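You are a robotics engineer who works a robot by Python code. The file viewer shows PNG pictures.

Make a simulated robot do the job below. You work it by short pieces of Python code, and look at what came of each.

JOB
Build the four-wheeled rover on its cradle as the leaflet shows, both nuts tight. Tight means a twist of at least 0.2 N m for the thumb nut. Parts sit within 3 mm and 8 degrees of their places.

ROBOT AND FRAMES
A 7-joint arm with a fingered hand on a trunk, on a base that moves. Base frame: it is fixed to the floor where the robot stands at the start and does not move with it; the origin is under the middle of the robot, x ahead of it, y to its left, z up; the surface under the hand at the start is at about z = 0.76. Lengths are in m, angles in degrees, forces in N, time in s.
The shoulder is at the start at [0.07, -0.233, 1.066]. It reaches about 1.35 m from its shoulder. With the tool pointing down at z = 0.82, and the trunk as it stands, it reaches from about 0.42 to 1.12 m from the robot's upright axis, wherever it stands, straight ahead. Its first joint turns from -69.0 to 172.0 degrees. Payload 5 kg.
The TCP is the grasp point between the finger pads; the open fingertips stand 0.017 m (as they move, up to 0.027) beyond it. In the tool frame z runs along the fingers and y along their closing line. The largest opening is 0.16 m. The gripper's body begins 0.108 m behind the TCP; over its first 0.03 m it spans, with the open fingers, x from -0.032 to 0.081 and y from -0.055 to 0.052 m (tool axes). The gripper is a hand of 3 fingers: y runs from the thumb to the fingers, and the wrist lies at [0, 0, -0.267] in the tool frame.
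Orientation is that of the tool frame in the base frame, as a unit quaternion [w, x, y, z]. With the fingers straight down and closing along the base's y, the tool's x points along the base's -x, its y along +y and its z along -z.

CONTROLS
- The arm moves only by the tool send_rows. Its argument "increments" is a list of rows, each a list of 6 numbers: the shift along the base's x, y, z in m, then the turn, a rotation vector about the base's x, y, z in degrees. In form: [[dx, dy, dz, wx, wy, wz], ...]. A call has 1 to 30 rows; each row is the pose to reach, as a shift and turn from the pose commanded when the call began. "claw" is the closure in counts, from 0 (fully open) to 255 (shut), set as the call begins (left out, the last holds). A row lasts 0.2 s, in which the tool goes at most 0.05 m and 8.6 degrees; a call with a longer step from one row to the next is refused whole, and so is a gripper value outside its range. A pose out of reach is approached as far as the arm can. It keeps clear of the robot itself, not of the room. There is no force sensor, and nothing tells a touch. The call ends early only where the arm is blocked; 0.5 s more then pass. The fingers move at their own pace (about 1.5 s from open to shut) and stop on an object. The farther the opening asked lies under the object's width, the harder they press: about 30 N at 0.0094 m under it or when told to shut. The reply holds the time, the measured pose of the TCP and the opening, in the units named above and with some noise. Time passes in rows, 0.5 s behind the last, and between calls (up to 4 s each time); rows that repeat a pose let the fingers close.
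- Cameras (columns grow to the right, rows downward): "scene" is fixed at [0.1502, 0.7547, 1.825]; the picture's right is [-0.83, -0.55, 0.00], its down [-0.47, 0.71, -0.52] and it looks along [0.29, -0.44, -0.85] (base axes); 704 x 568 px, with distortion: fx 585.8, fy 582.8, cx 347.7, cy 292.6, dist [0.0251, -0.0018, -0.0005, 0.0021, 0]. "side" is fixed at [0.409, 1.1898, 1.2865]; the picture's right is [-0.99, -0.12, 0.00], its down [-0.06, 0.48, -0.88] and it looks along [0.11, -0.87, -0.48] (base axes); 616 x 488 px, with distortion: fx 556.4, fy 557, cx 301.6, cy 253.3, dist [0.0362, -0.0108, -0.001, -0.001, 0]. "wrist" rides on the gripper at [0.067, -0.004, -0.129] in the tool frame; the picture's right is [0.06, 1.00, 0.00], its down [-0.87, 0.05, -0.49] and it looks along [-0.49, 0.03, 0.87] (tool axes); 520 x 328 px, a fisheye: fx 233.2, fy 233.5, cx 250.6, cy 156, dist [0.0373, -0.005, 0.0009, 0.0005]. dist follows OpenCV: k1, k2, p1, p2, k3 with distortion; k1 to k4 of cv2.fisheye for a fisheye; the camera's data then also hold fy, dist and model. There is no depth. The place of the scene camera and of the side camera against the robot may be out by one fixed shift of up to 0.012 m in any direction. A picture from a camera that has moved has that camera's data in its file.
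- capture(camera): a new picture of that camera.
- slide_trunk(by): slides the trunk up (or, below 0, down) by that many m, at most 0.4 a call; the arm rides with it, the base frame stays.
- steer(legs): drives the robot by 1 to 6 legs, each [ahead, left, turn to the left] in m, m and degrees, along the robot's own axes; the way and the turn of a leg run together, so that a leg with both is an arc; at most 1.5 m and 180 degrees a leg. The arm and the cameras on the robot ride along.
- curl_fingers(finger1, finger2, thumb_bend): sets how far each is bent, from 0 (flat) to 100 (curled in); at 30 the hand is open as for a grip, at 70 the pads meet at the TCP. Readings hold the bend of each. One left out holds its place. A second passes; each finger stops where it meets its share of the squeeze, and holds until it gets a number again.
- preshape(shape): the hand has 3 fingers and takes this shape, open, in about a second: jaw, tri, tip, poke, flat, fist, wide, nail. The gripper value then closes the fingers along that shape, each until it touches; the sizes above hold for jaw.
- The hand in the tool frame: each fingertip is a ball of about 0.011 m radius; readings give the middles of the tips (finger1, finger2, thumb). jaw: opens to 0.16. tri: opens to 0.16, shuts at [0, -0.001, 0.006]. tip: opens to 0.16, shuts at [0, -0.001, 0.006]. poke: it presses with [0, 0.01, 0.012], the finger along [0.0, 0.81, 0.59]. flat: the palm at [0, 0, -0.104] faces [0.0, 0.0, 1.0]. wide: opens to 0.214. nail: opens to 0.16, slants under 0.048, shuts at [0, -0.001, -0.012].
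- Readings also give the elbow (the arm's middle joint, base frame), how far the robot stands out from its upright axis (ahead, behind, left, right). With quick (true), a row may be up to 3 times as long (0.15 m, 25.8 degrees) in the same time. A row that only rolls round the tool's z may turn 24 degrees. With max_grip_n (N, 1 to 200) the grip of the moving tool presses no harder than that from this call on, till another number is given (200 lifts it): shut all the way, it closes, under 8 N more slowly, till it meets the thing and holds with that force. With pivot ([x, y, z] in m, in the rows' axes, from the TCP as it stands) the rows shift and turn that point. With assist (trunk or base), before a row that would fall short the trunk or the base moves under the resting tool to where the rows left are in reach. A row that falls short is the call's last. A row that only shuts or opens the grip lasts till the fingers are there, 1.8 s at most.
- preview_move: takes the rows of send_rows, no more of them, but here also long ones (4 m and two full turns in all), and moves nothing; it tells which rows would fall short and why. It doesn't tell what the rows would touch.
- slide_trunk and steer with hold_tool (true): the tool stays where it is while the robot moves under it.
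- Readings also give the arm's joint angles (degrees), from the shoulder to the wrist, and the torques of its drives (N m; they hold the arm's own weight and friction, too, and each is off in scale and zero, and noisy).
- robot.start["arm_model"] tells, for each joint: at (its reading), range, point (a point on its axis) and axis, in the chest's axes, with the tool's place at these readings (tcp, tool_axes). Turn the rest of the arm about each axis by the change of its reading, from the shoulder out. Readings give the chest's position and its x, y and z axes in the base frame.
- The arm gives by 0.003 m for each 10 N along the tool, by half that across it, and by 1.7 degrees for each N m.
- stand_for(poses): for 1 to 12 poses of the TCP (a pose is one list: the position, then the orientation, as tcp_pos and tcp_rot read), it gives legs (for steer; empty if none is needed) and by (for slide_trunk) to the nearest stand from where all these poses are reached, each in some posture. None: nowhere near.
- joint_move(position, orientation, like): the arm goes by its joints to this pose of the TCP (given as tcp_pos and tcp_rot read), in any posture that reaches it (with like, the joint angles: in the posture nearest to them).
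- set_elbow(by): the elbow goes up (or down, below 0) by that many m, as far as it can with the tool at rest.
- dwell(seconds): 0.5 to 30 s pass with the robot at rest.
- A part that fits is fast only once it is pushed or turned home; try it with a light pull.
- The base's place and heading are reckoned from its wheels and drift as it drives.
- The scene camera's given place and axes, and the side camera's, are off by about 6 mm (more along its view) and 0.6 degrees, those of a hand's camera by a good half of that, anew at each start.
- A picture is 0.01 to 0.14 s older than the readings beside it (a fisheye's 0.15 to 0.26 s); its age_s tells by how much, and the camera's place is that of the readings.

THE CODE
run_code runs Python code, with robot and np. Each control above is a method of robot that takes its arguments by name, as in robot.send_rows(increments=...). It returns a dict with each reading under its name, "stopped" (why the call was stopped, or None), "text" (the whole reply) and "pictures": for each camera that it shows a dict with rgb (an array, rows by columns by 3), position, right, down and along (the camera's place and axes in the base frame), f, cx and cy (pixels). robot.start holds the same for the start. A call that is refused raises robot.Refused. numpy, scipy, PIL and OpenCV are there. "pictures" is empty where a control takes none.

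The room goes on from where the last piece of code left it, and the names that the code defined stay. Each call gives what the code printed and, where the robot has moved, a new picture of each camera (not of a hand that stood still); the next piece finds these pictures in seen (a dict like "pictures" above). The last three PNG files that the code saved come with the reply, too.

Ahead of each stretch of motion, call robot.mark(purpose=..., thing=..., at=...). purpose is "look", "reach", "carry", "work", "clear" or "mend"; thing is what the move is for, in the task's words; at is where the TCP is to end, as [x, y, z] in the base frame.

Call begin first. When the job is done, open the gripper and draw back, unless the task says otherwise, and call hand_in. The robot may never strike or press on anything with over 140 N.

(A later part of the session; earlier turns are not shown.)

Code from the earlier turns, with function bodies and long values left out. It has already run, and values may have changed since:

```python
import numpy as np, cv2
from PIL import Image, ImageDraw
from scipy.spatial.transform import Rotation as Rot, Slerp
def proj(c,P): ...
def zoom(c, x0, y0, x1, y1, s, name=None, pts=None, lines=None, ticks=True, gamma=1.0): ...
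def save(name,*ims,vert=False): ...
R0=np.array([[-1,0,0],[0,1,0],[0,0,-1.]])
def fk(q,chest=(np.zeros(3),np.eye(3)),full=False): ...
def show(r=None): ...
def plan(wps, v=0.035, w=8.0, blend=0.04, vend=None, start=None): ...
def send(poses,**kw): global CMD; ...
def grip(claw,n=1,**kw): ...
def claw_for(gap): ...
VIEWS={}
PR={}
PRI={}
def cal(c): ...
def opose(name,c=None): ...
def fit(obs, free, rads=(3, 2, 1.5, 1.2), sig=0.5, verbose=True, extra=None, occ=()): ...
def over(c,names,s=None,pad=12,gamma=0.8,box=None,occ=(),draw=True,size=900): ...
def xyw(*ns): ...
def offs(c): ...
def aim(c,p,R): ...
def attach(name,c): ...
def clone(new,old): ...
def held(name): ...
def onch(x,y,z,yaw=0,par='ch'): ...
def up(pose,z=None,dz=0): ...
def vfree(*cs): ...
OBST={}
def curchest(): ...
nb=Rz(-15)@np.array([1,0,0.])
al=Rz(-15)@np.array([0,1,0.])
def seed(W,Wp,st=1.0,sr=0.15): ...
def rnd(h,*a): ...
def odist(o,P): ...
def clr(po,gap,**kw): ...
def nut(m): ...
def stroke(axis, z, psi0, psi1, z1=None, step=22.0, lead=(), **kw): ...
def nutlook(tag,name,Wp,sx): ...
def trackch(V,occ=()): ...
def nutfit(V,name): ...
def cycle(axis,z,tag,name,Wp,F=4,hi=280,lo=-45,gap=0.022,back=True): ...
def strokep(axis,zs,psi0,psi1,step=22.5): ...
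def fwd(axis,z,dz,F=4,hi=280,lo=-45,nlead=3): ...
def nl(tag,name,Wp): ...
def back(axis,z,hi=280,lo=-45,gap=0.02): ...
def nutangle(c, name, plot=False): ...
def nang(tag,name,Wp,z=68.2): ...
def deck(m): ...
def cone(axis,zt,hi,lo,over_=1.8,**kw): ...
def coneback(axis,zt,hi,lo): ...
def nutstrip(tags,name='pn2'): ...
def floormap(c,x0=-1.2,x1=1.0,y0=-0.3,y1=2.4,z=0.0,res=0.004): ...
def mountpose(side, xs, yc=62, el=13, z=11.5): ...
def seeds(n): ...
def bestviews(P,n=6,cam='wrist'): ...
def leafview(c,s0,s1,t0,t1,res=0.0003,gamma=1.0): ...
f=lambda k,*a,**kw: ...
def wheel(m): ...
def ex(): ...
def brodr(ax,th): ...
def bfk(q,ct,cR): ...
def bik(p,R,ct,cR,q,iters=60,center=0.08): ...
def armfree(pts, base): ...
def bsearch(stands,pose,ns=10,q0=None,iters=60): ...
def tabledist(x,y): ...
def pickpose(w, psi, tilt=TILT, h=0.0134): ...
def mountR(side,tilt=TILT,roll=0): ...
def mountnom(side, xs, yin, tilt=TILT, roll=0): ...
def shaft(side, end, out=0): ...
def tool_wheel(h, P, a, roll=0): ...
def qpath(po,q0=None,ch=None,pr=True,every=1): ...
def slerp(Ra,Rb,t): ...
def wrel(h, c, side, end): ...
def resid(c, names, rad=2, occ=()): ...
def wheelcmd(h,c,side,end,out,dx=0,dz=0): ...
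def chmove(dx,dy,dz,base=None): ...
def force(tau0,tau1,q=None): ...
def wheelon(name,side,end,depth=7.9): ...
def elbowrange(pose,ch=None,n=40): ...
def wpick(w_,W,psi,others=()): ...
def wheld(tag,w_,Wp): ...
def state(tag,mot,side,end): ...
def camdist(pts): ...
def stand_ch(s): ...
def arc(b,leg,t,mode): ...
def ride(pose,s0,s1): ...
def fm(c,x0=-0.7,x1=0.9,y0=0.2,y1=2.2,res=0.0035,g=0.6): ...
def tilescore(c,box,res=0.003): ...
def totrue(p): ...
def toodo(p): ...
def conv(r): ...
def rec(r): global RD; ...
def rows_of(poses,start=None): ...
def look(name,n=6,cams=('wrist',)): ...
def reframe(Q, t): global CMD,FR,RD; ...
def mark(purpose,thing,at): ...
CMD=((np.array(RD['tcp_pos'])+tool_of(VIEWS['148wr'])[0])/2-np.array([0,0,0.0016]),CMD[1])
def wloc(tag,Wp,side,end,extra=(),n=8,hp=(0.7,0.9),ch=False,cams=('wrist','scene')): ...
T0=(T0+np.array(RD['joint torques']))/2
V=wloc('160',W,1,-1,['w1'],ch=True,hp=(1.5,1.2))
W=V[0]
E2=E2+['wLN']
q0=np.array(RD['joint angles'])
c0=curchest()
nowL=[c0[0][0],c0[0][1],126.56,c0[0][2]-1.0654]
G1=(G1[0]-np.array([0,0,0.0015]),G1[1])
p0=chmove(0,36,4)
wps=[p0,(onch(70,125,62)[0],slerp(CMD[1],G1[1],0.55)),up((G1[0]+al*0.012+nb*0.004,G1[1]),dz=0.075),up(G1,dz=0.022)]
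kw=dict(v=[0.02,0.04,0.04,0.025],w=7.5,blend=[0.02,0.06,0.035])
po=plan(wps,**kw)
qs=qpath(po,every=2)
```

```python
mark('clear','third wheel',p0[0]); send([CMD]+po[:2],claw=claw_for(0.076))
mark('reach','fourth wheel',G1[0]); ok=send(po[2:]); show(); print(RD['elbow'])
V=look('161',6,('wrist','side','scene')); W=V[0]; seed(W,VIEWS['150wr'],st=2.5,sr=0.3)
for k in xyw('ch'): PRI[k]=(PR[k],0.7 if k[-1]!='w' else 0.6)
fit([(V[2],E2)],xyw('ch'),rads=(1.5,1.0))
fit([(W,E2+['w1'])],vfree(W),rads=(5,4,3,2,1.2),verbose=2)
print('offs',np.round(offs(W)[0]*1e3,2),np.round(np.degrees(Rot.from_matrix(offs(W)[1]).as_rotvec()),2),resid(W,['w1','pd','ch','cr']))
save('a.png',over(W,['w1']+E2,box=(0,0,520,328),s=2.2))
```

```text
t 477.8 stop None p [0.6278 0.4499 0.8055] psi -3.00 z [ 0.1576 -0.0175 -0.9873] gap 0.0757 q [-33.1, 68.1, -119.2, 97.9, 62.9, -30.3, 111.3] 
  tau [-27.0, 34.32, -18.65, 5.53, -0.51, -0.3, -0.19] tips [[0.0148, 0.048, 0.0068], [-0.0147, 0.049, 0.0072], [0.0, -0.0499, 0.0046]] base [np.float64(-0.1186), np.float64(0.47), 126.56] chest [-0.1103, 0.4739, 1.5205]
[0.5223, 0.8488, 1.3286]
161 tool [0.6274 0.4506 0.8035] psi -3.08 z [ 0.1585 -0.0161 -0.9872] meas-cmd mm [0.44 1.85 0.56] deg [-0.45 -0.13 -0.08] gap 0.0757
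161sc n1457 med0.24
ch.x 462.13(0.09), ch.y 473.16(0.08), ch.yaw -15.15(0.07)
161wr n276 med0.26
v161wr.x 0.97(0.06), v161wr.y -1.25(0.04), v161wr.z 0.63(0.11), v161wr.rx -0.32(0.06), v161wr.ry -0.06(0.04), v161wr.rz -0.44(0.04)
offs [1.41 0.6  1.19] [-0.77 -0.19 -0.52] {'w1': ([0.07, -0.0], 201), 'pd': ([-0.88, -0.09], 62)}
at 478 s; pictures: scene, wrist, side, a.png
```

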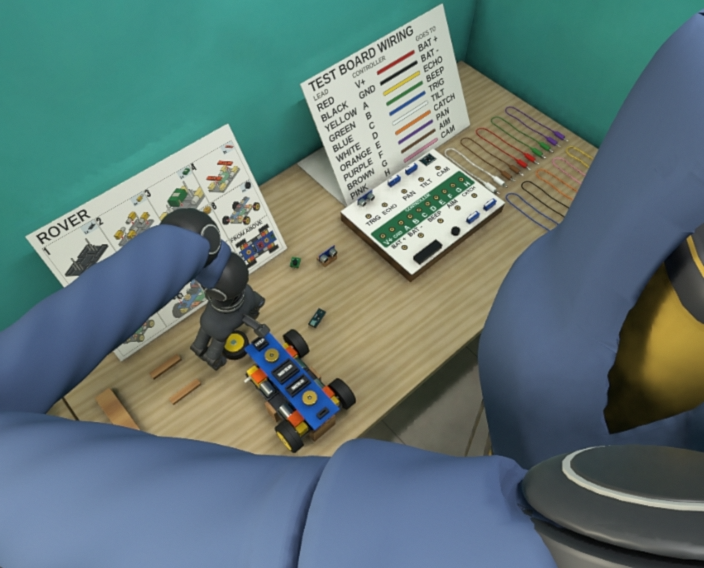

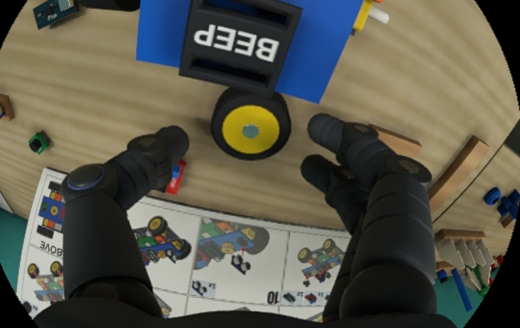

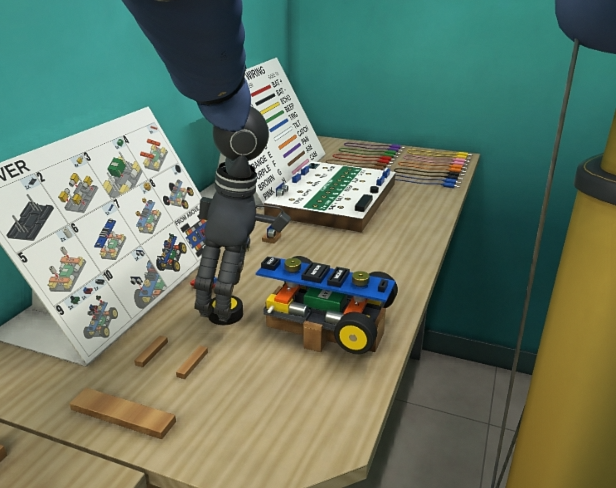

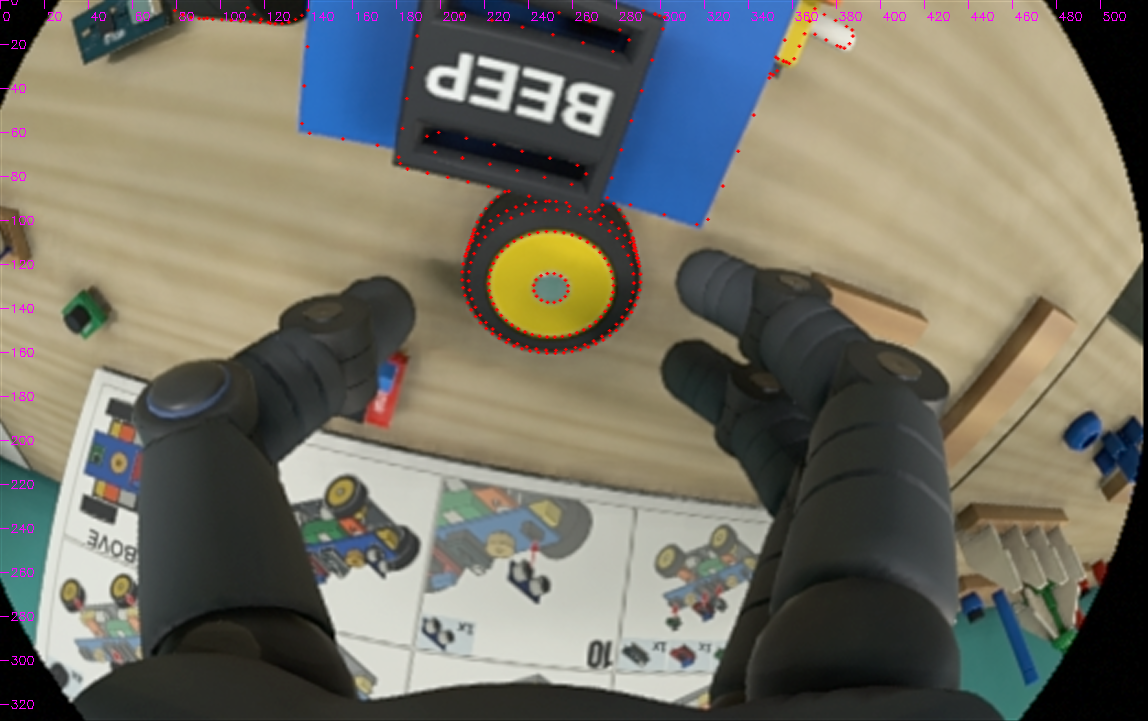

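```python
G=aim(W,*pickpose('w1',-3,9)); G=up(G,dz=-0.0005); print(np.round((G[0]-CMD[0])*1e3,2))
po=plan([G],v=0.014); clr(po,0.076,skip=('w1',),lim=0.03); send(po+[G]); grip(255,1,max_grip_n=14); print(RD['finger_gap'],RD['fingertips'])
Wp=W; W=look('162',5); seed(W,Wp); clone('hw','w1')
fit([(W,['hw']+E2)],rnd('hw',2,2,0.7)+vfree(W),rads=(4,3,2,1.2),verbose=False); attach('hw',W); OBST.pop('w1',None)
print('in hand',np.round(held('hw')[0]*1e3,2),np.round([PR['hw.rx'],PR['hw.ry']],2))
Wr=VIEWS['150wr']; hry=PR['hw.ry']; PR['hw.ry']=hry-1.2
M=wheelcmd('hw',Wr,1,1,9,dz=-0.4); M0=wheelcmd('hw',Wr,1,1,48,dz=12); PR['hw.ry']=hry
wps=[up((CMD[0]+al*0.008+nb*0.003,CMD[1]),dz=0.065),(onch(120,115,58)[0],slerp(CMD[1],M[1],0.45)),M0,M]
kw=dict(v=[0.025,0.035,0.035,0.02],w=7.5,blend=[0.035,0.05,0.022])
po=plan(wps,**kw); qs=qpath(po,every=3); clr(po,0.05,lim=0.04)
def heldclr(po,h='hw',r=0.029):
    th,Rh=held(h); a=np.linspace(0,2*np.pi,24,endpoint=False); P=np.concatenate([np.c_[r*np.cos(a),r*np.sin(a),0*a+z_] for z_ in(0,-0.021)])@Rh.T+th; out={}
    for i,(p,R) in enumerate(po):
        X=P@(R@R0).T+p
        for n,o_ in OBST.items(): out[n]=min(out.get(n,(9,0)),(round(float(odist(o_,X).min()*1e3),1),i)) if n in out else (round(float(odist(o_,X).min()*1e3),1),i)
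    print({k:v for k,v in out.items() if v[0]<30})
heldclr(po); print(robot.preview_move(increments=rows_of(po))['text'])
```

```text
[ -1.41  -0.6  -22.19]
{'deck': (24.0, 4, 10), 'skB': (21.8, 4, 43), 'stud2': (16.5, 4, 43), 'rail2': (27.4, 4, 14)} rows 5 ik err 0.0000 margin (22.2, 0, array([ -35.,   67., -116.,   97.,   62.,  -30.,  111.])) q end [ -39.   67. -109.   95.   60.  -29.  110.]
0.0492 [[0.0152, 0.0347, 0.0061], [-0.015, 0.0347, 0.0058], [-0.0001, -0.0362, 0.0051]]
162 tool [0.6272 0.4487 0.7823] psi -2.63 z [ 0.1536  0.0029 -0.9881] meas-cmd mm [1.62 0.55 1.62] deg [-0.19 -0.04 -0.15] gap 0.0492
in hand [ 2.25  0.54 -1.23] [ 0.07 10.21]
0 [0.627 0.45  0.793] [ -35.   67. -116.   96.   63.  -30.  111.] dq 2 e 0.0000 m 21 free 0.243 elb [0.53 0.84 1.32]
3 [0.626 0.472 0.846] [ -38.   74. -115.  100.   62.  -20.  107.] dq 8 e 0.0000 m 22 free 0.260 elb [0.54 0.87 1.38]
6 [0.618 0.511 0.855] [ -33.   81. -114.   97.   49.    3.  102.] dq 8 e 0.0000 m 33 free 0.237 elb [0.52 0.93 1.43]
9 [0.605 0.544 0.855] [ -27.   85. -111.   93.   33.   26.   93.] dq 7 e 0.0000 m 36 free 0.217 elb [0.51 0.96 1.45]
12 [0.592 0.561 0.849] [ -19.   85. -107.   86.    9.   45.   74.] dq 9 e 0.0000 m 40 free 0.209 elb [0.51 0.96 1.44]
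15 [0.576 0.57  0.837] [  -6.   79. -109.   79.  -26.   56.   44.] dq 12 e 0.0000 m 38 free 0.130 elb [0.49 0.97 1.38]
18 [0.561 0.565 0.824] [   5.   70. -118.   71.  -49.   59.   19.] dq 3 e 0.0000 m 29 free 0.060 elb [0.45 0.97 1.29]
21 [0.553 0.541 0.815] [   2.   69. -114.   72.  -47.   57.   21.] dq 1 e 0.0000 m 33 free 0.052 elb [0.45 0.96 1.29]
22 [0.553 0.54  0.815] [   1.   69. -114.   72.  -47.   57.   20.] dq 0 e 0.0000 m 33 free 0.051 elb [0.45 0.96 1.29]
{'chassis': (21.1, 22, 0), 'cradY': (25.7, 22, 12), 'deck': (29.9, 0, 9), 'skB': (34.0, 0, 43), 'shF': (28.4, 22, 0), 'stF': (25.1, 22, 0), 'stud2': (28.6, 0, 43), 'rail2': (36.5, 22, 29), 'plate': (28.3, 22, 37)} rows 23 ik err 0.0000 margin (19.3, 2, array([ -39.,   71., -113.,  101.,   65.,  -28.,  107.])) q end [  -4.   69. -105.   70.  -54.   55.   16.]
{'chassis': (17.4, 22), 'deck': (28.2, 5), 'shF': (24.0, 22), 'stF': (21.6, 22)}
every row is in reach
fingertips at the last pose, as now bent (base frame): [[0.519, 0.508, 0.832], [0.52, 0.513, 0.802], [0.587, 0.489, 0.817]]
at 481 s; pictures: scene, wrist, side
```

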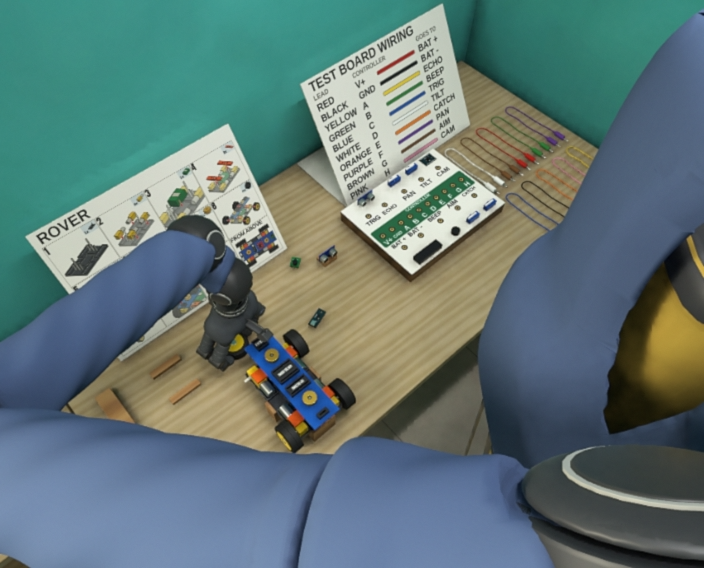

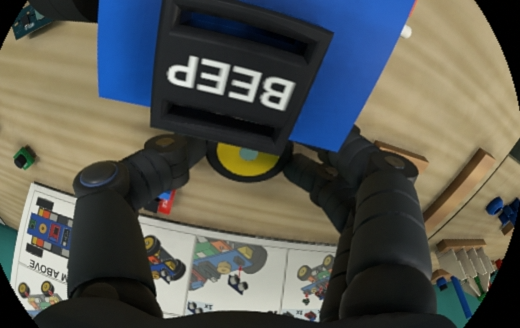

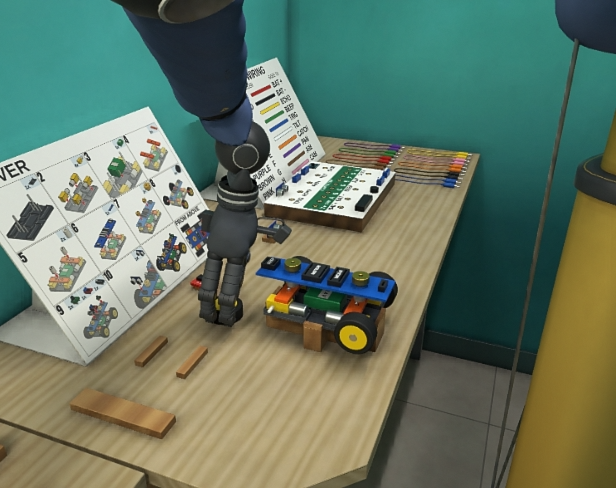

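```python
for k,v in zip(('x','y','z','rx','ry'),(1.4,1.0,-0.8,-0.4,7.9)): PR['hw.'+k]=v
M=wheelcmd('hw',Wr,1,1,9,dz=-0.4); M0=wheelcmd('hw',Wr,1,1,48,dz=12)
wps=[up((CMD[0]+al*0.008+nb*0.003,CMD[1]),dz=0.065),(onch(120,115,58)[0],slerp(CMD[1],M[1],0.45)),M0,M]
po=plan(wps,**kw); clr(po,0.05,lim=0.03)
mark('carry','fourth wheel',tool_wheel('hw',*shaft(1,1,-7.9))[0]); ok=send(po+[M]); show(); print(RD['elbow'])
V=look('163',8,('wrist','scene')); W=V[0]; seed(W,Wr,st=1.5)
fit([(W,E2)],vfree(W),rads=(4,3,2,1.2),verbose=False,occ=['hw'])
fit([(W,E2+['hw']),(V[1],['hw'])],vfree(W)+rnd('hw',2,2),rads=(4,3,2,1.2,1.0),verbose=2,occ=E2)
print(wrel('hw',W,1,1),np.round(offs(W)[0]*1e3,2)); print(resid(W,E2+['hw']),resid(V[1],['hw'],occ=E2))
save('a.png',over(W,['hw']+E2,box=(150,0,450,190),s=4))
save('b.png',over(V[1],['hw','pA'],pad=10,size=500,gamma=0.6,occ=E2),over(V[1],['hw','pA'],pad=10,size=500,gamma=0.6,draw=False))
```

```text
{'chassis': (21.3, 22, 0), 'cradY': (25.7, 22, 12), 'deck': (29.9, 0, 9), 'shF': (28.0, 22, 0), 'stF': (25.3, 22, 0), 'stud2': (28.7, 0, 43), 'plate': (24.2, 22, 37)} rows 23 ik err 0.0000 margin (19.3, 2, array([ -39.,   71., -113.,  101.,   65.,  -28.,  107.])) q end [  -3.   68. -107.   69.  -55.   57.   15.]
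t 486.8 stop None p [0.5535 0.5405 0.8174] psi 74.42 z [-0.2671 -0.9555 -0.1255] gap 0.049 q [7.7, 68.3, -125.0, 72.9, -39.1, 59.5, 25.6] 
  tau [-9.14, 46.43, -12.26, 1.53, -2.84, 0.62, -0.3] tips [[0.0152, 0.0347, 0.0061], [-0.015, 0.0347, 0.0058], [-0.0001, -0.0362, 0.0051]] base [np.float64(-0.1186), np.float64(0.47), 126.56] chest [-0.1104, 0.4748, 1.5203]
[0.4318, 0.9756, 1.2837]
163 tool [0.5533 0.5413 0.8152] psi 74.48 z [-0.2661 -0.9556 -0.127 ] meas-cmd mm [-0.44  1.34  0.81] deg [ 0.06 -0.01  0.23] gap 0.049
163wr n1353 med0.31 | 163sc n152 med0.26
v163wr.x -1.60(0.11), v163wr.y -0.67(0.14), v163wr.z 1.09(0.10), v163wr.rx -0.02(0.06), v163wr.ry -0.18(0.04), v163wr.rz 0.04(0.07), hw.x 1.59(0.09), hw.y 0.51(0.05), hw.z -1.43(0.16), hw.rx -0.67(0.28), hw.ry 7.96(0.22)
(array([ 0.29,  7.19, -0.19]), array([-0.54,  0.32])) [-2.03  0.67  1.9 ]
{'cr': ([0.08, -0.34], 13), 'ch': ([-0.23, -0.1], 82), 'pA': ([0.17, 1.04], 15), 'pB': ([-0.05, 0.2], 26), 'pC': ([-0.7, -0.15], 35), 'pD': ([-0.3, 0.58], 39), 'pbat': ([0.21, -0.02], 67), 'ps1': ([0.08, -0.24], 72), 'ps2': ([0.22, -0.19], 88), 'pp1': ([-0.92, 0.7], 29), 'pp2': ([-0.09, 0.92], 28), 'pd': ([0.03, 0.03], 442), 'pn1': ([-0.26, -0.05], 90), 'pn2': ([-0.25, 0.45], 86), 'wRF': ([0.08, 0.79], 23), 'wRN': ([-0.08, 0.02], 10), 'wLN': ([0.03, 0.08], 149), 'hw': ([0.0, -0.01], 194)} {'hw': ([-0.15, -0.13], 160)}
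at 487 s; pictures: scene, wrist, side, a.png, b.png
```

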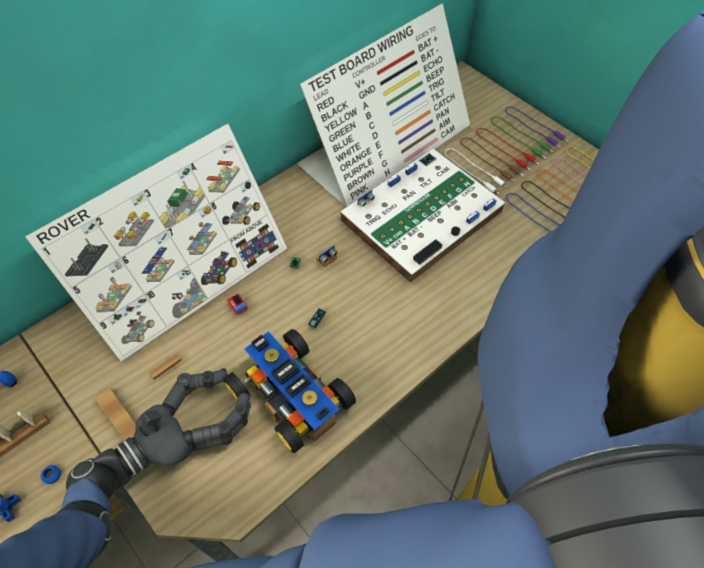

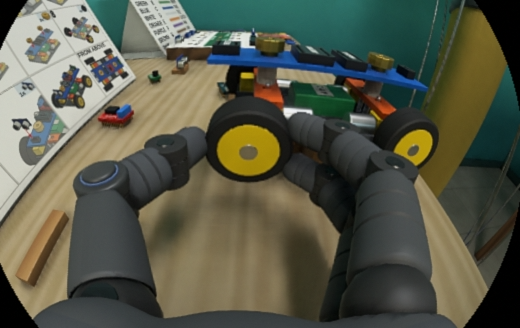

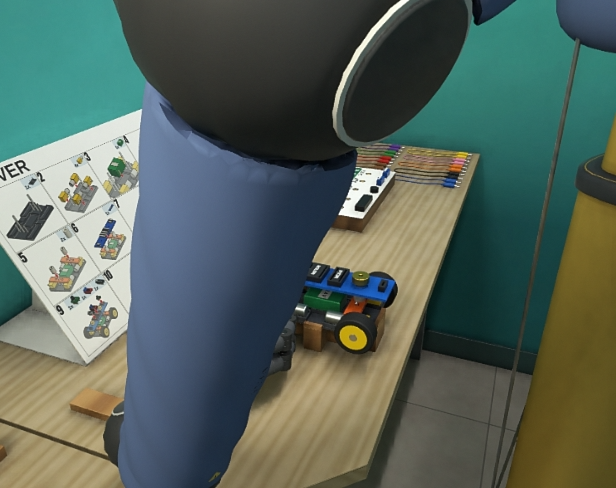

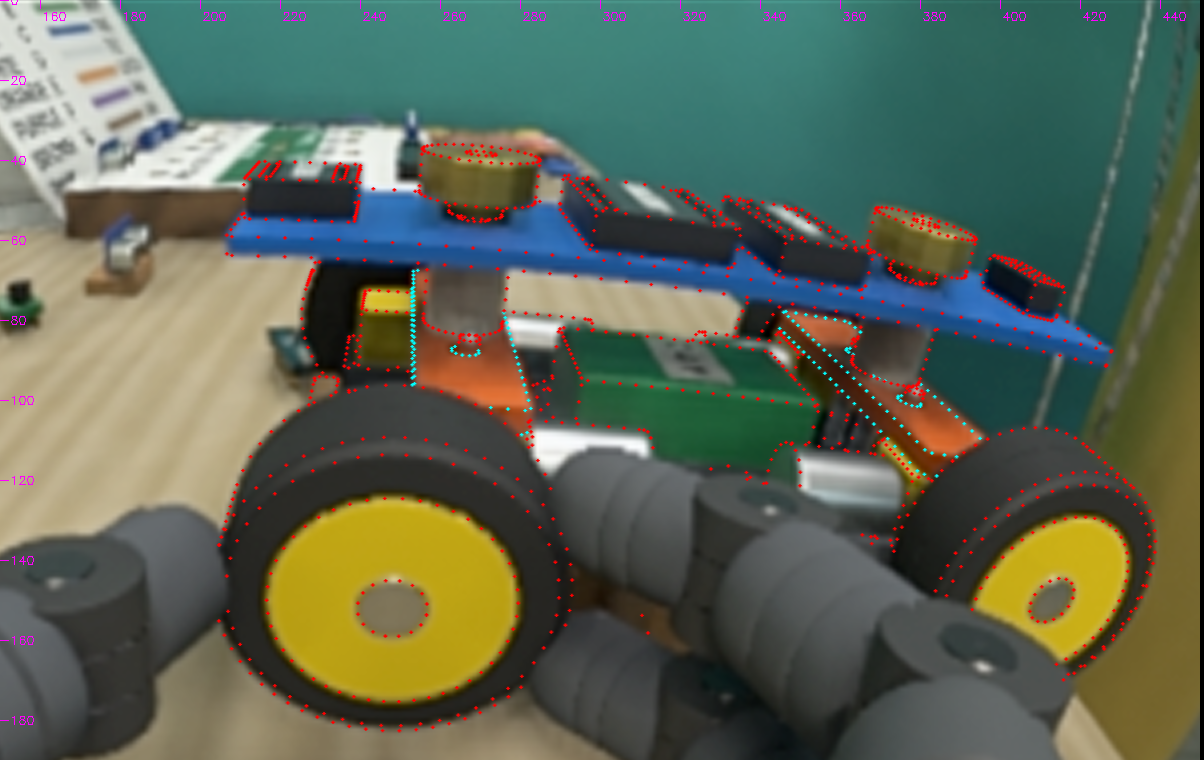

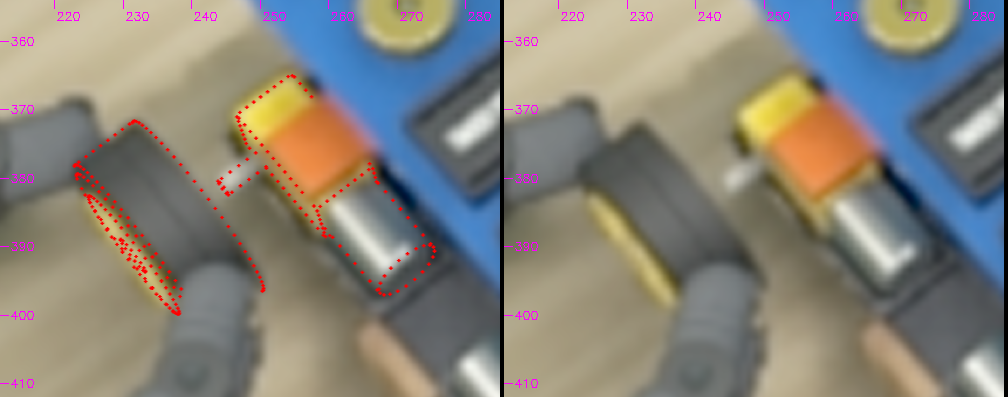

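```python
Qc=opose('ch')[1]
send([chmove(-0.15,-2.5,0),chmove(-0.3,-4.8,-0.05),chmove(-0.35,-6.4,-0.05),chmove(-0.35,-6.4,-0.05)]); T0=np.array(RD['joint torques'])
V=wloc('164',W,1,1); W=V[0]; e=wrel('hw',W,1,1)[0]-np.array([-0.1,0,-0.3])
if np.hypot(e[0],e[2])<0.45:
    send([chmove(-0.4*e[0],-d,-0.4*e[2]) for d in(1.2,2.4,e[1]+2.8,e[1]+2.8)]); print('force',force(T0,RD['joint torques']))
    V=wloc('165',W,1,1,ch=True); W=V[0]
```

```text
164 tool [0.5523 0.5348 0.8154] psi 74.47 z [-0.2663 -0.9554 -0.1274] meas-cmd mm [0.63 0.93 1.12] deg [0.1  0.07 0.22] gap 0.049
164wr n1342 med0.31 | 164sc n154 med0.24
v164wr.x -1.94(0.11), v164wr.y -0.22(0.13), v164wr.z 1.26(0.10), v164wr.rx -0.06(0.06), v164wr.ry -0.23(0.04), v164wr.rz 0.06(0.07), hw.x 1.60(0.09), hw.y 0.51(0.05), hw.z -1.45(0.15), hw.rx -0.69(0.26), hw.ry 7.94(0.21)
wheel-shaft (array([0.63, 1.01, 0.22]), array([-0.52,  0.35])) offs [-1.31  0.71  2.38] [ 0.05 -0.16  0.28]
164sc {'hw': ([-0.17, -0.13], 161)}
at 488 s; pictures: scene, wrist, side
```

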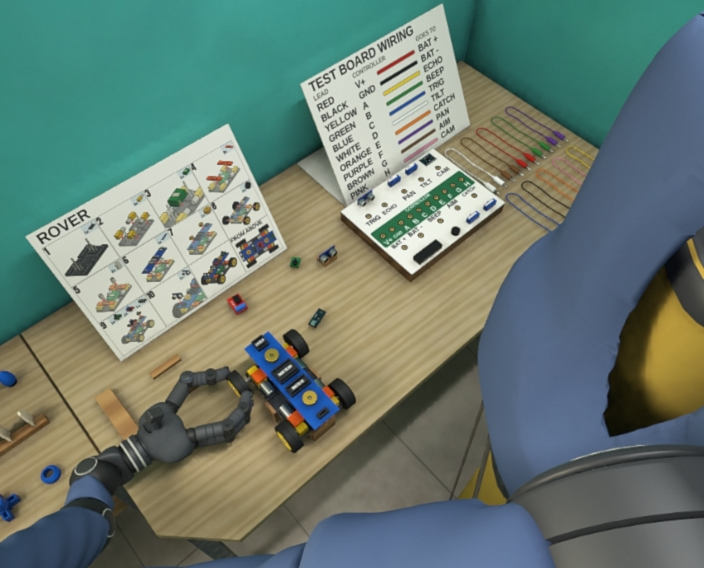

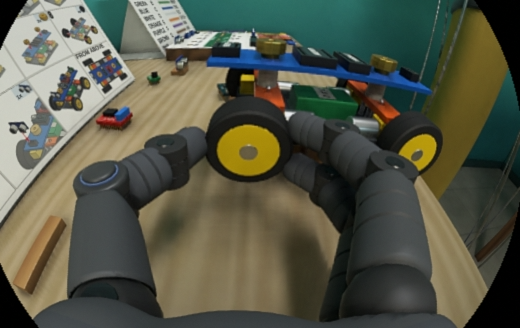

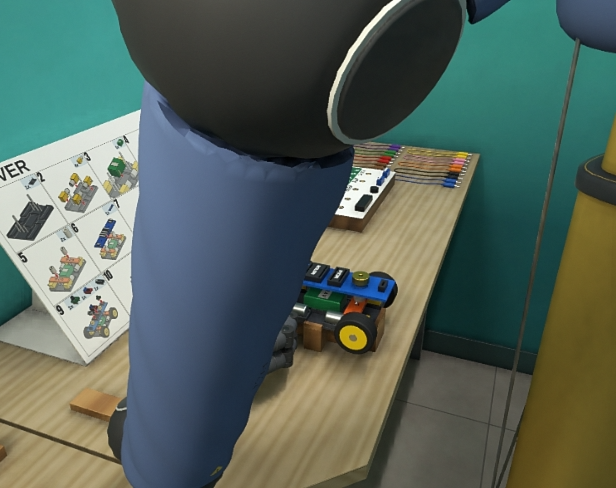

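```python
send([chmove(-0.3,-0.6,-0.25),chmove(-0.6,-1.2,-0.45),chmove(-0.6,-1.2,-0.45)]); T0=(T0+np.array(RD['joint torques']))/2
V=wloc('165',W,1,1); W=V[0]; e=wrel('hw',W,1,1)[0]-np.array([-0.1,0,-0.3])
if np.hypot(e[0],e[2])<0.45:
    send([chmove(-0.4*e[0],-d,-0.4*e[2]) for d in(1.0,2.0,e[1]+2.9,e[1]+2.9)]); print('force',force(T0,RD['joint torques']))
    V=wloc('166',W,1,1,ch=True); W=V[0]
```

```text
165 tool [0.5517 0.5337 0.8156] psi 74.41 z [-0.267  -0.9552 -0.1277] meas-cmd mm [0.94 0.91 1.72] deg [ 0.09 -0.06  0.16] gap 0.049
165wr n1328 med0.32 | 165sc n155 med0.28
v165wr.x -1.53(0.11), v165wr.y -0.06(0.13), v165wr.z 0.47(0.10), v165wr.rx -0.03(0.06), v165wr.ry -0.13(0.04), v165wr.rz 0.03(0.07), hw.x 1.76(0.09), hw.y 0.51(0.05), hw.z -1.78(0.16), hw.rx -0.72(0.27), hw.ry 7.75(0.22)
wheel-shaft (array([ 0.68, -0.18, -0.69]), array([-0.32,  0.3 ])) offs [-0.59  0.85  2.19] [ 0.05 -0.19  0.2 ]
165sc {'hw': ([-0.14, -0.27], 158)}
at 489 s; pictures: scene, wrist, side
```

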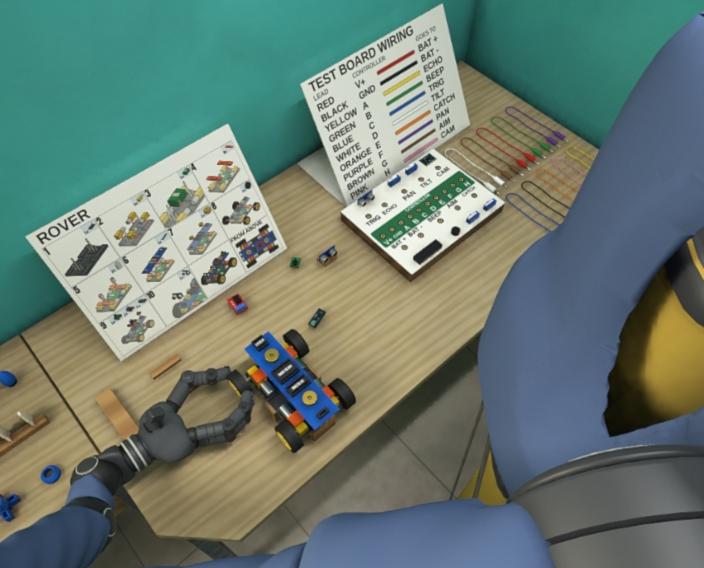

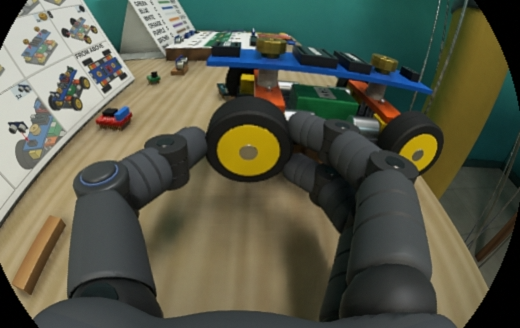

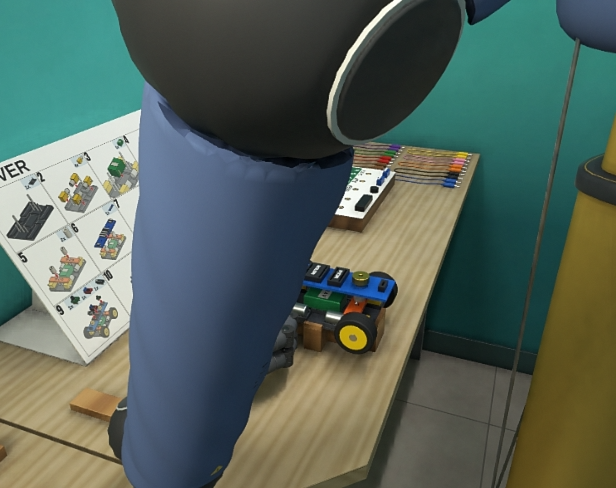

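```python
send([chmove(-0.55,-0.1,0.1)]*2); T0=(T0*2+np.array(RD['joint torques']))/3
V=wloc('166',W,1,1,hp=(0.3,0.4)); W=V[0]; e=wrel('hw',W,1,1)[0]-np.array([-0.1,0,-0.3])
if np.hypot(e[0],e[2])<0.45:
    send([chmove(-0.4*e[0],-d,-0.4*e[2]) for d in(1.0,2.0,e[1]+2.9,e[1]+2.9)]); print('force',force(T0,RD['joint torques']))
    V=wloc('167',W,1,1,ch=True); W=V[0]
```

```text
166 tool [0.5506 0.5343 0.8152] psi 74.43 z [-0.2666 -0.9553 -0.1277] meas-cmd mm [0.41 1.45 1.22] deg [ 0.06 -0.13  0.18] gap 0.049
166wr n1321 med0.31 | 166sc n157 med0.22
v166wr.x -1.93(0.11), v166wr.y -1.09(0.13), v166wr.z 1.21(0.09), v166wr.rx -0.01(0.05), v166wr.ry -0.06(0.04), v166wr.rz 0.15(0.07), hw.x 1.62(0.08), hw.y 0.50(0.04), hw.z -1.48(0.14), hw.rx -0.68(0.23), hw.ry 7.97(0.19)
wheel-shaft (array([-0.61, -0.71, -0.1 ]), array([-0.54,  0.39])) offs [-1.52  0.36  2.43] [ 0.05 -0.19  0.33]
166sc {'hw': ([-0.17, -0.0], 161)}
at 489 s; pictures: scene, wrist, side
```

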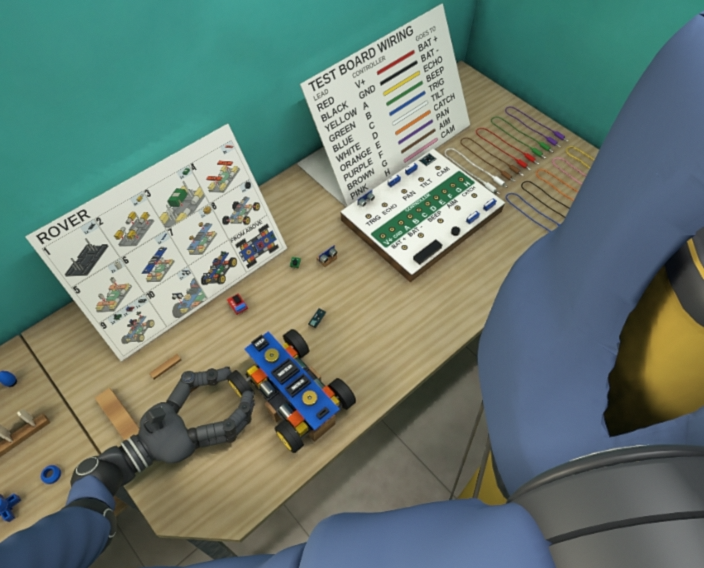

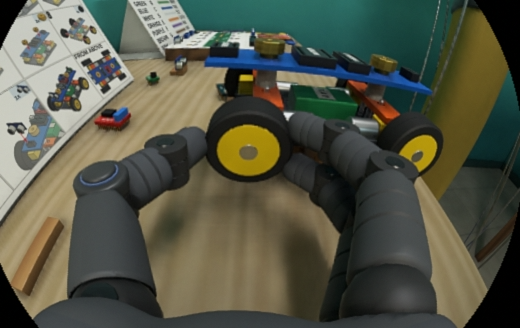

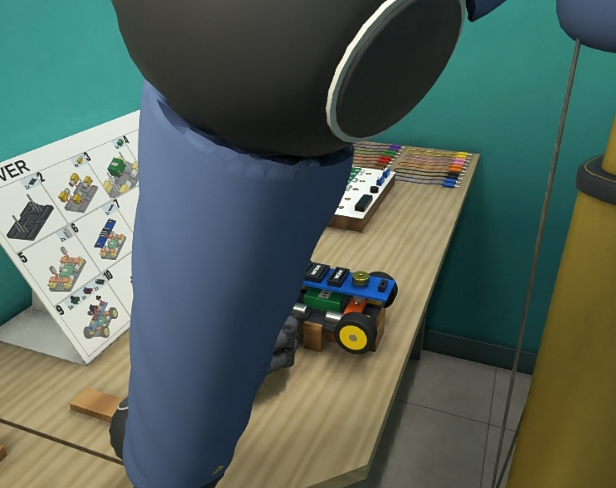

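```python
send([chmove(0.1,-d,-0.05) for d in(0.7,1.6,2.5,2.5)]); print('force',force(T0,RD['joint torques']))
V=wloc('167',W,1,1,ch=True); W=V[0]
```

```text
force [-0.2 -0.3 -0.4]
167 tool [0.5496 0.5328 0.8146] psi 74.56 z [-0.2647 -0.9558 -0.1277] meas-cmd mm [-0.06  2.39  0.67] deg [ 0.1  -0.03  0.31] gap 0.049
167wr n1337 med0.32 | 167sc n1646 med0.25
v167wr.x -1.05(0.13), v167wr.y -0.79(0.15), v167wr.z 0.89(0.09), v167wr.rx -0.07(0.05), v167wr.ry -0.19(0.04), v167wr.rz 0.00(0.07), hw.x 1.58(0.09), hw.y 0.51(0.05), hw.z -1.40(0.16), hw.rx -0.67(0.27), hw.ry 8.02(0.21), ch.x 462.06(0.08), ch.y 473.12(0.07), ch.yaw -15.23(0.06)
wheel-shaft (array([-0.46, -1.68, -0.93]), array([-0.61,  0.45])) offs [-1.1   1.6   1.56] [ 0.02 -0.21  0.31]
167sc {'hw': ([-0.15, -0.08], 160)}
at 490 s; pictures: scene, wrist, side
```

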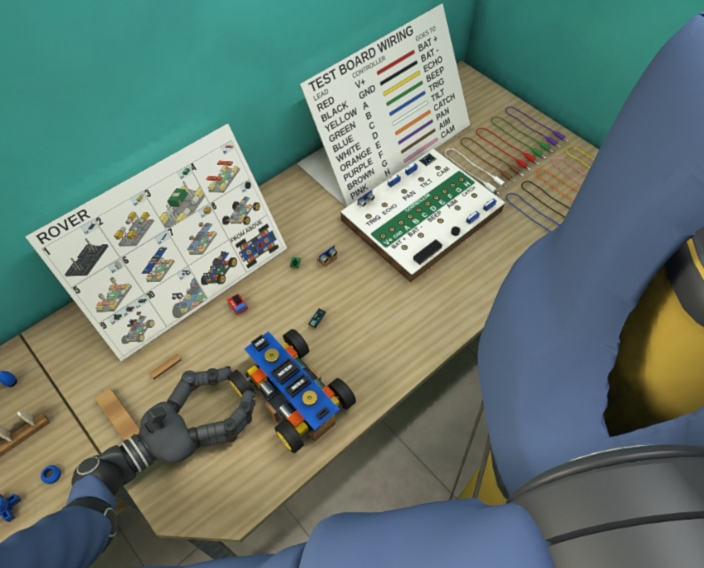

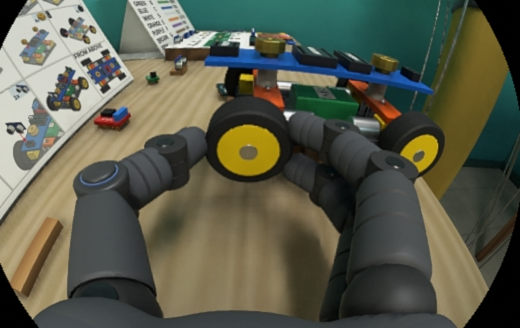

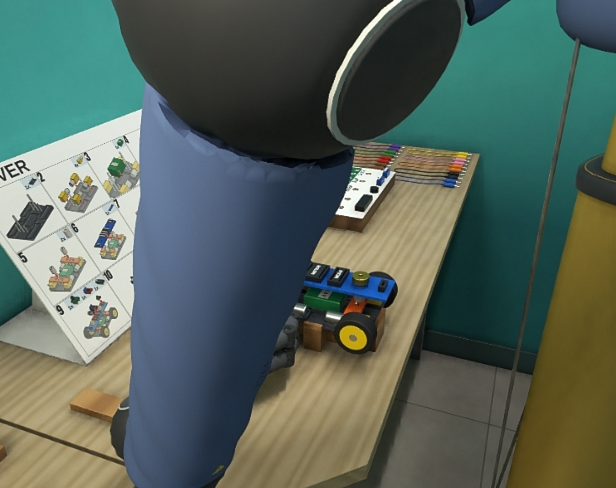

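```python
send([chmove(0.1,-d,0.35) for d in(0.9,1.8,2.6,2.6)]); print('force',force(T0,RD['joint torques']))
V=wloc('168',W,1,1,ch=True); W=V[0]
```

```text
force [-0.   0.3 -0.6]
168 tool [0.55   0.5294 0.8169] psi 74.53 z [-0.2652 -0.9559 -0.1262] meas-cmd mm [0.92 1.45 2.6 ] deg [0.02 0.   0.28] gap 0.049
168wr n1330 med0.33 | 168sc n1651 med0.25
v168wr.x -1.94(0.13), v168wr.y -0.04(0.15), v168wr.z -1.05(0.09), v168wr.rx -0.01(0.05), v168wr.ry -0.19(0.04), v168wr.rz 0.07(0.07), hw.x 1.57(0.09), hw.y 0.48(0.05), hw.z -1.35(0.16), hw.rx -0.59(0.27), hw.ry 8.09(0.22), ch.x 462.07(0.08), ch.y 473.16(0.07), ch.yaw -15.27(0.06)
wheel-shaft (array([-0.25, -4.39, -0.55]), array([-0.71,  0.45])) offs [-1.01  1.41  1.55] [ 0.01 -0.19  0.35]
168sc {'hw': ([-0.18, -0.02], 162)}
at 491 s; pictures: scene, wrist, side
```

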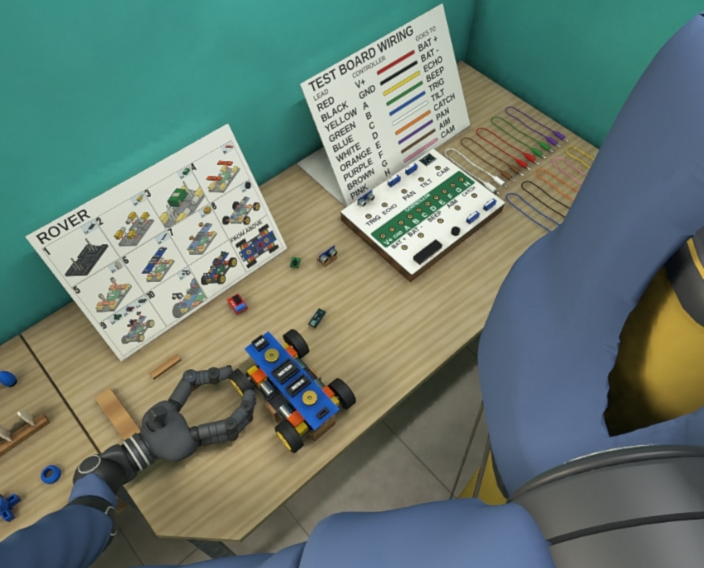

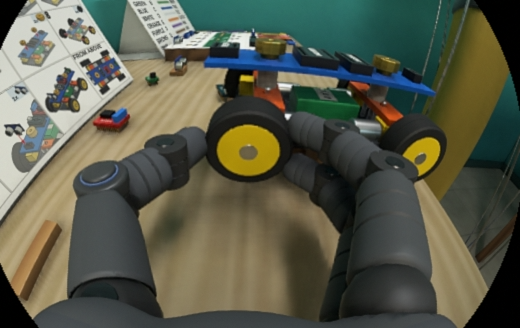

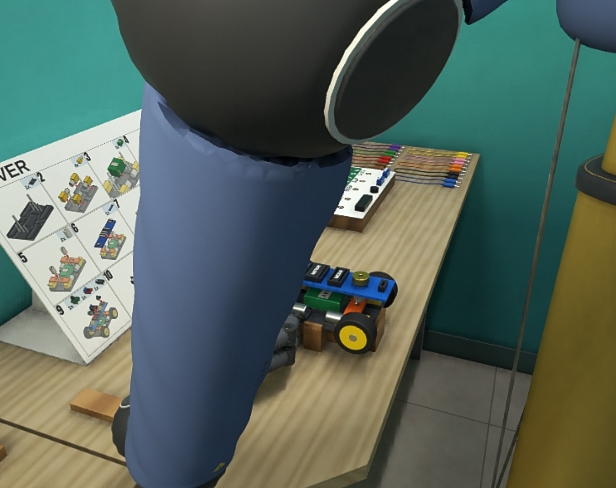

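```python
mark('work','fourth wheel',chmove(0,-5,0)[0]); T0=(T0+np.array(RD['joint torques']))/2
send([chmove(0,-d,0.1) for d in(1.8,3.6,5.3,6.9,8.4,9.8,9.8)]); F=force(T0,RD['joint torques']); print('force',F)
V=wloc('169',W,1,1,ch=True,hp=(1.5,1.2)); W=V[0]; e=wrel('hw',W,1,1)[0]
if e[1]<-7.7 and F[1]<-8:
    send([chmove(0,d,0) for d in(2.4,4.8,6.8,8.6,8.6)]); print('force',force(T0,RD['joint torques']))
    V=wloc('170',W,1,1,ch=True,hp=(1.5,1.2)); W=V[0]
```

```text
force [ -2.2 -11.   -2.5]
169 tool [0.5485 0.523  0.8162] psi 74.63 z [-0.2631 -0.9561 -0.129 ] meas-cmd mm [2.02 4.59 1.86] deg [ 0.13 -0.19  0.38] gap 0.0493
169wr n1092 med0.41 | 169sc n1538 med0.25
v169wr.x -3.35(0.14), v169wr.y -3.56(0.18), v169wr.z -1.14(0.09), v169wr.rx -0.06(0.07), v169wr.ry -0.10(0.04), v169wr.rz 0.09(0.08), hw.x 1.38(0.10), hw.y 0.12(0.05), hw.z -0.41(0.18), hw.rx 0.03(0.28), hw.ry 7.42(0.22), ch.x 462.17(0.09), ch.y 472.60(0.08), ch.yaw -15.72(0.06)
wheel-shaft (array([ -0.86, -12.7 ,  -1.26]), array([0.05, 0.39])) offs [-1.33  1.03  0.71] [ 0.07 -0.29  0.47]
169sc {'hw': ([-0.46, -0.5], 146)}
force [-0.5  2.  -1.3]
170 tool [0.5482 0.5258 0.8163] psi 74.56 z [-0.2647 -0.9562 -0.1248] meas-cmd mm [-0.61 -0.96  1.97] deg [-0.07  0.    0.31] gap 0.0492
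170wr n1289 med0.31 | 170sc n1607 med0.24
v170wr.x -1.81(0.13), v170wr.y -0.48(0.15), v170wr.z -0.14(0.09), v170wr.rx 0.12(0.05), v170wr.ry -0.23(0.04), v170wr.rz 0.10(0.07), hw.x 1.37(0.09), hw.y 0.27(0.04), hw.z -1.19(0.17), hw.rx -0.42(0.28), hw.ry 7.07(0.22), ch.x 462.08(0.09), ch.y 473.21(0.07), ch.yaw -15.12(0.06)
wheel-shaft (array([-0.53, -8.81, -0.35]), array([0.37, 0.19])) offs [-2.42 -1.44  1.83] [ 0.05 -0.23  0.41]
170sc {'hw': ([-0.25, -0.17], 153)}
at 494 s; pictures: scene, wrist, side
```

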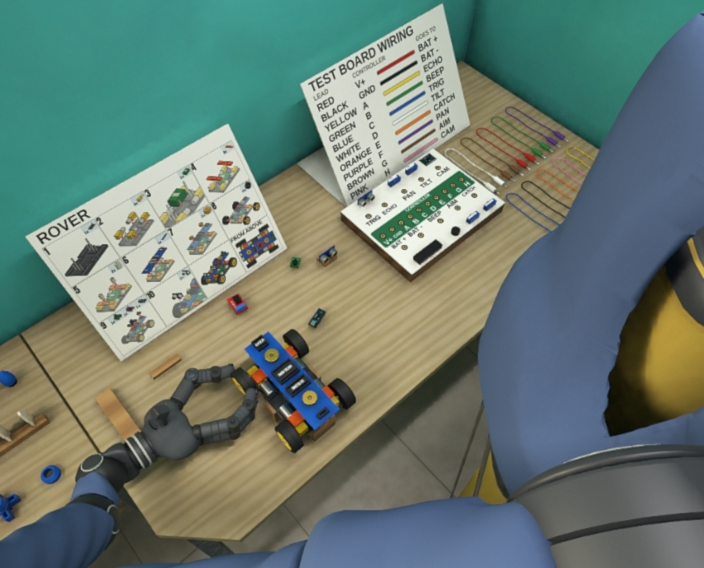

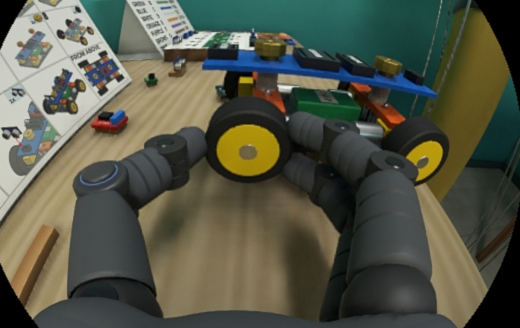

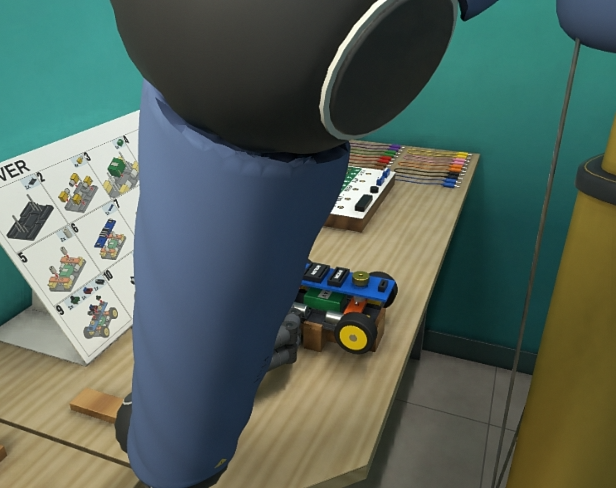

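```python
def state2(tag,side,end,dy):
    V=[VIEWS[tag+k] for k in('wr','sc')]; W=V[0]
    for k in xyw('ch'): PRI[k]=(PR[k],0.7 if k[-1]!='w' else 0.6)
    fit([(V[1],E2)],xyw('ch'),rads=(1.5,1.0),verbose=False,occ=['hw'])
    seed(W,VIEWS['168wr'],st=2); PR['v'+tag+'wr.y']+=dy; PR['v'+tag+'wr.x']+=0.27*dy
    fit([(W,E2)],vfree(W),rads=(3,2,1.2,1.2),verbose=False,occ=['hw'])
    fit([(W,E2+['hw']),(V[1],E2+['hw'])],vfree(W)+rnd('hw',2,1.5)+xyw('ch'),rads=(2.5,1.5,1.0,1.0),verbose=True)
    t,R=opose('hw',W); p,Q=opose('ch'); print(tag,'outer face',np.round(Q.T@(t-p)*1e3,2),wrel('hw',W,side,end),np.round(offs(W)[0]*1e3,2))
state2('169',1,1,3.7); state2('170',1,1,-2.5)
```

```text
169wr n1299 med0.32 | 169sc n1587 med0.24
hw.x 1.44(0.09), hw.y 0.13(0.04), hw.z -0.55(0.17), hw.rx -0.20(0.28), hw.ry 6.99(0.22), ch.x 462.17(0.09), ch.y 472.61(0.07), ch.yaw -15.66(0.06)
169 outer face [67.62 71.23 11.13] (array([-0.31, -8.85, -0.37]), array([0.6 , 0.44])) [0.19 4.81 1.89]
170wr n1293 med0.31 | 170sc n1608 med0.24
hw.x 1.37(0.09), hw.y 0.27(0.04), hw.z -1.17(0.17), hw.rx -0.46(0.28), hw.ry 7.07(0.22), ch.x 462.07(0.09), ch.y 473.20(0.07), ch.yaw -15.12(0.06)
170 outer face [67.48 71.26 11.07] (array([-0.53, -8.82, -0.34]), array([0.35, 0.22])) [-2.44 -1.47  1.83]
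at 494 s; pictures: none, as the robot has not moved
```

```python
print(wheelon('wLF',1,1,8.8)); E2=E2+['wLF']
def crops(P,keys,half=0.034,px=390,gamma=0.7,lines=None):
    ims=[]
    for k in keys:
        c=VIEWS[k]; d=cal(c); uv=proj(d,P); r=np.linalg.norm(proj(d,P+d['right']*half)-uv); r=max(r,np.linalg.norm(proj(d,P+d['down']*half)-uv))
        im=zoom(d,uv[0]-r,uv[1]-r,uv[0]+r,uv[1]+r,px/2/r,gamma=gamma,lines=lines)[:px-2,:px-2].copy(); cv2.putText(im,k,(40,px-12),0,0.6,(255,0,255),1); ims.append(im)
    return ims
def grid(name,ims,n=3):
    ims=[np.pad(i,((0,max(j.shape[0] for j in ims)-i.shape[0]),(0,max(j.shape[1] for j in ims)-i.shape[1]),(0,0))) for i in ims]
    while len(ims)%n: ims.append(ims[0]*0)
    Image.fromarray(np.concatenate([np.concatenate(ims[i:i+n],1) for i in range(0,len(ims),n)],0)).save(name)
grid('a.png',crops(np.array([0.525,0.306,0.768]),['128wr','133wr','139wr','143wr','52wr','20wr']))
grid('b.png',crops(np.array([0.688,0.370,0.772]),['127wr','163wr','170wr','52wr','42wr','20wr']))
grid('c.png',crops(np.array([0.652,0.222,0.770]),['127wr','52wr','97wr','12wr','125wr','162wr'],half=0.024))
```

```text
[68.0998 71.2809 11.2885]
at 494 s; pictures: a.png, b.png, c.png
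```

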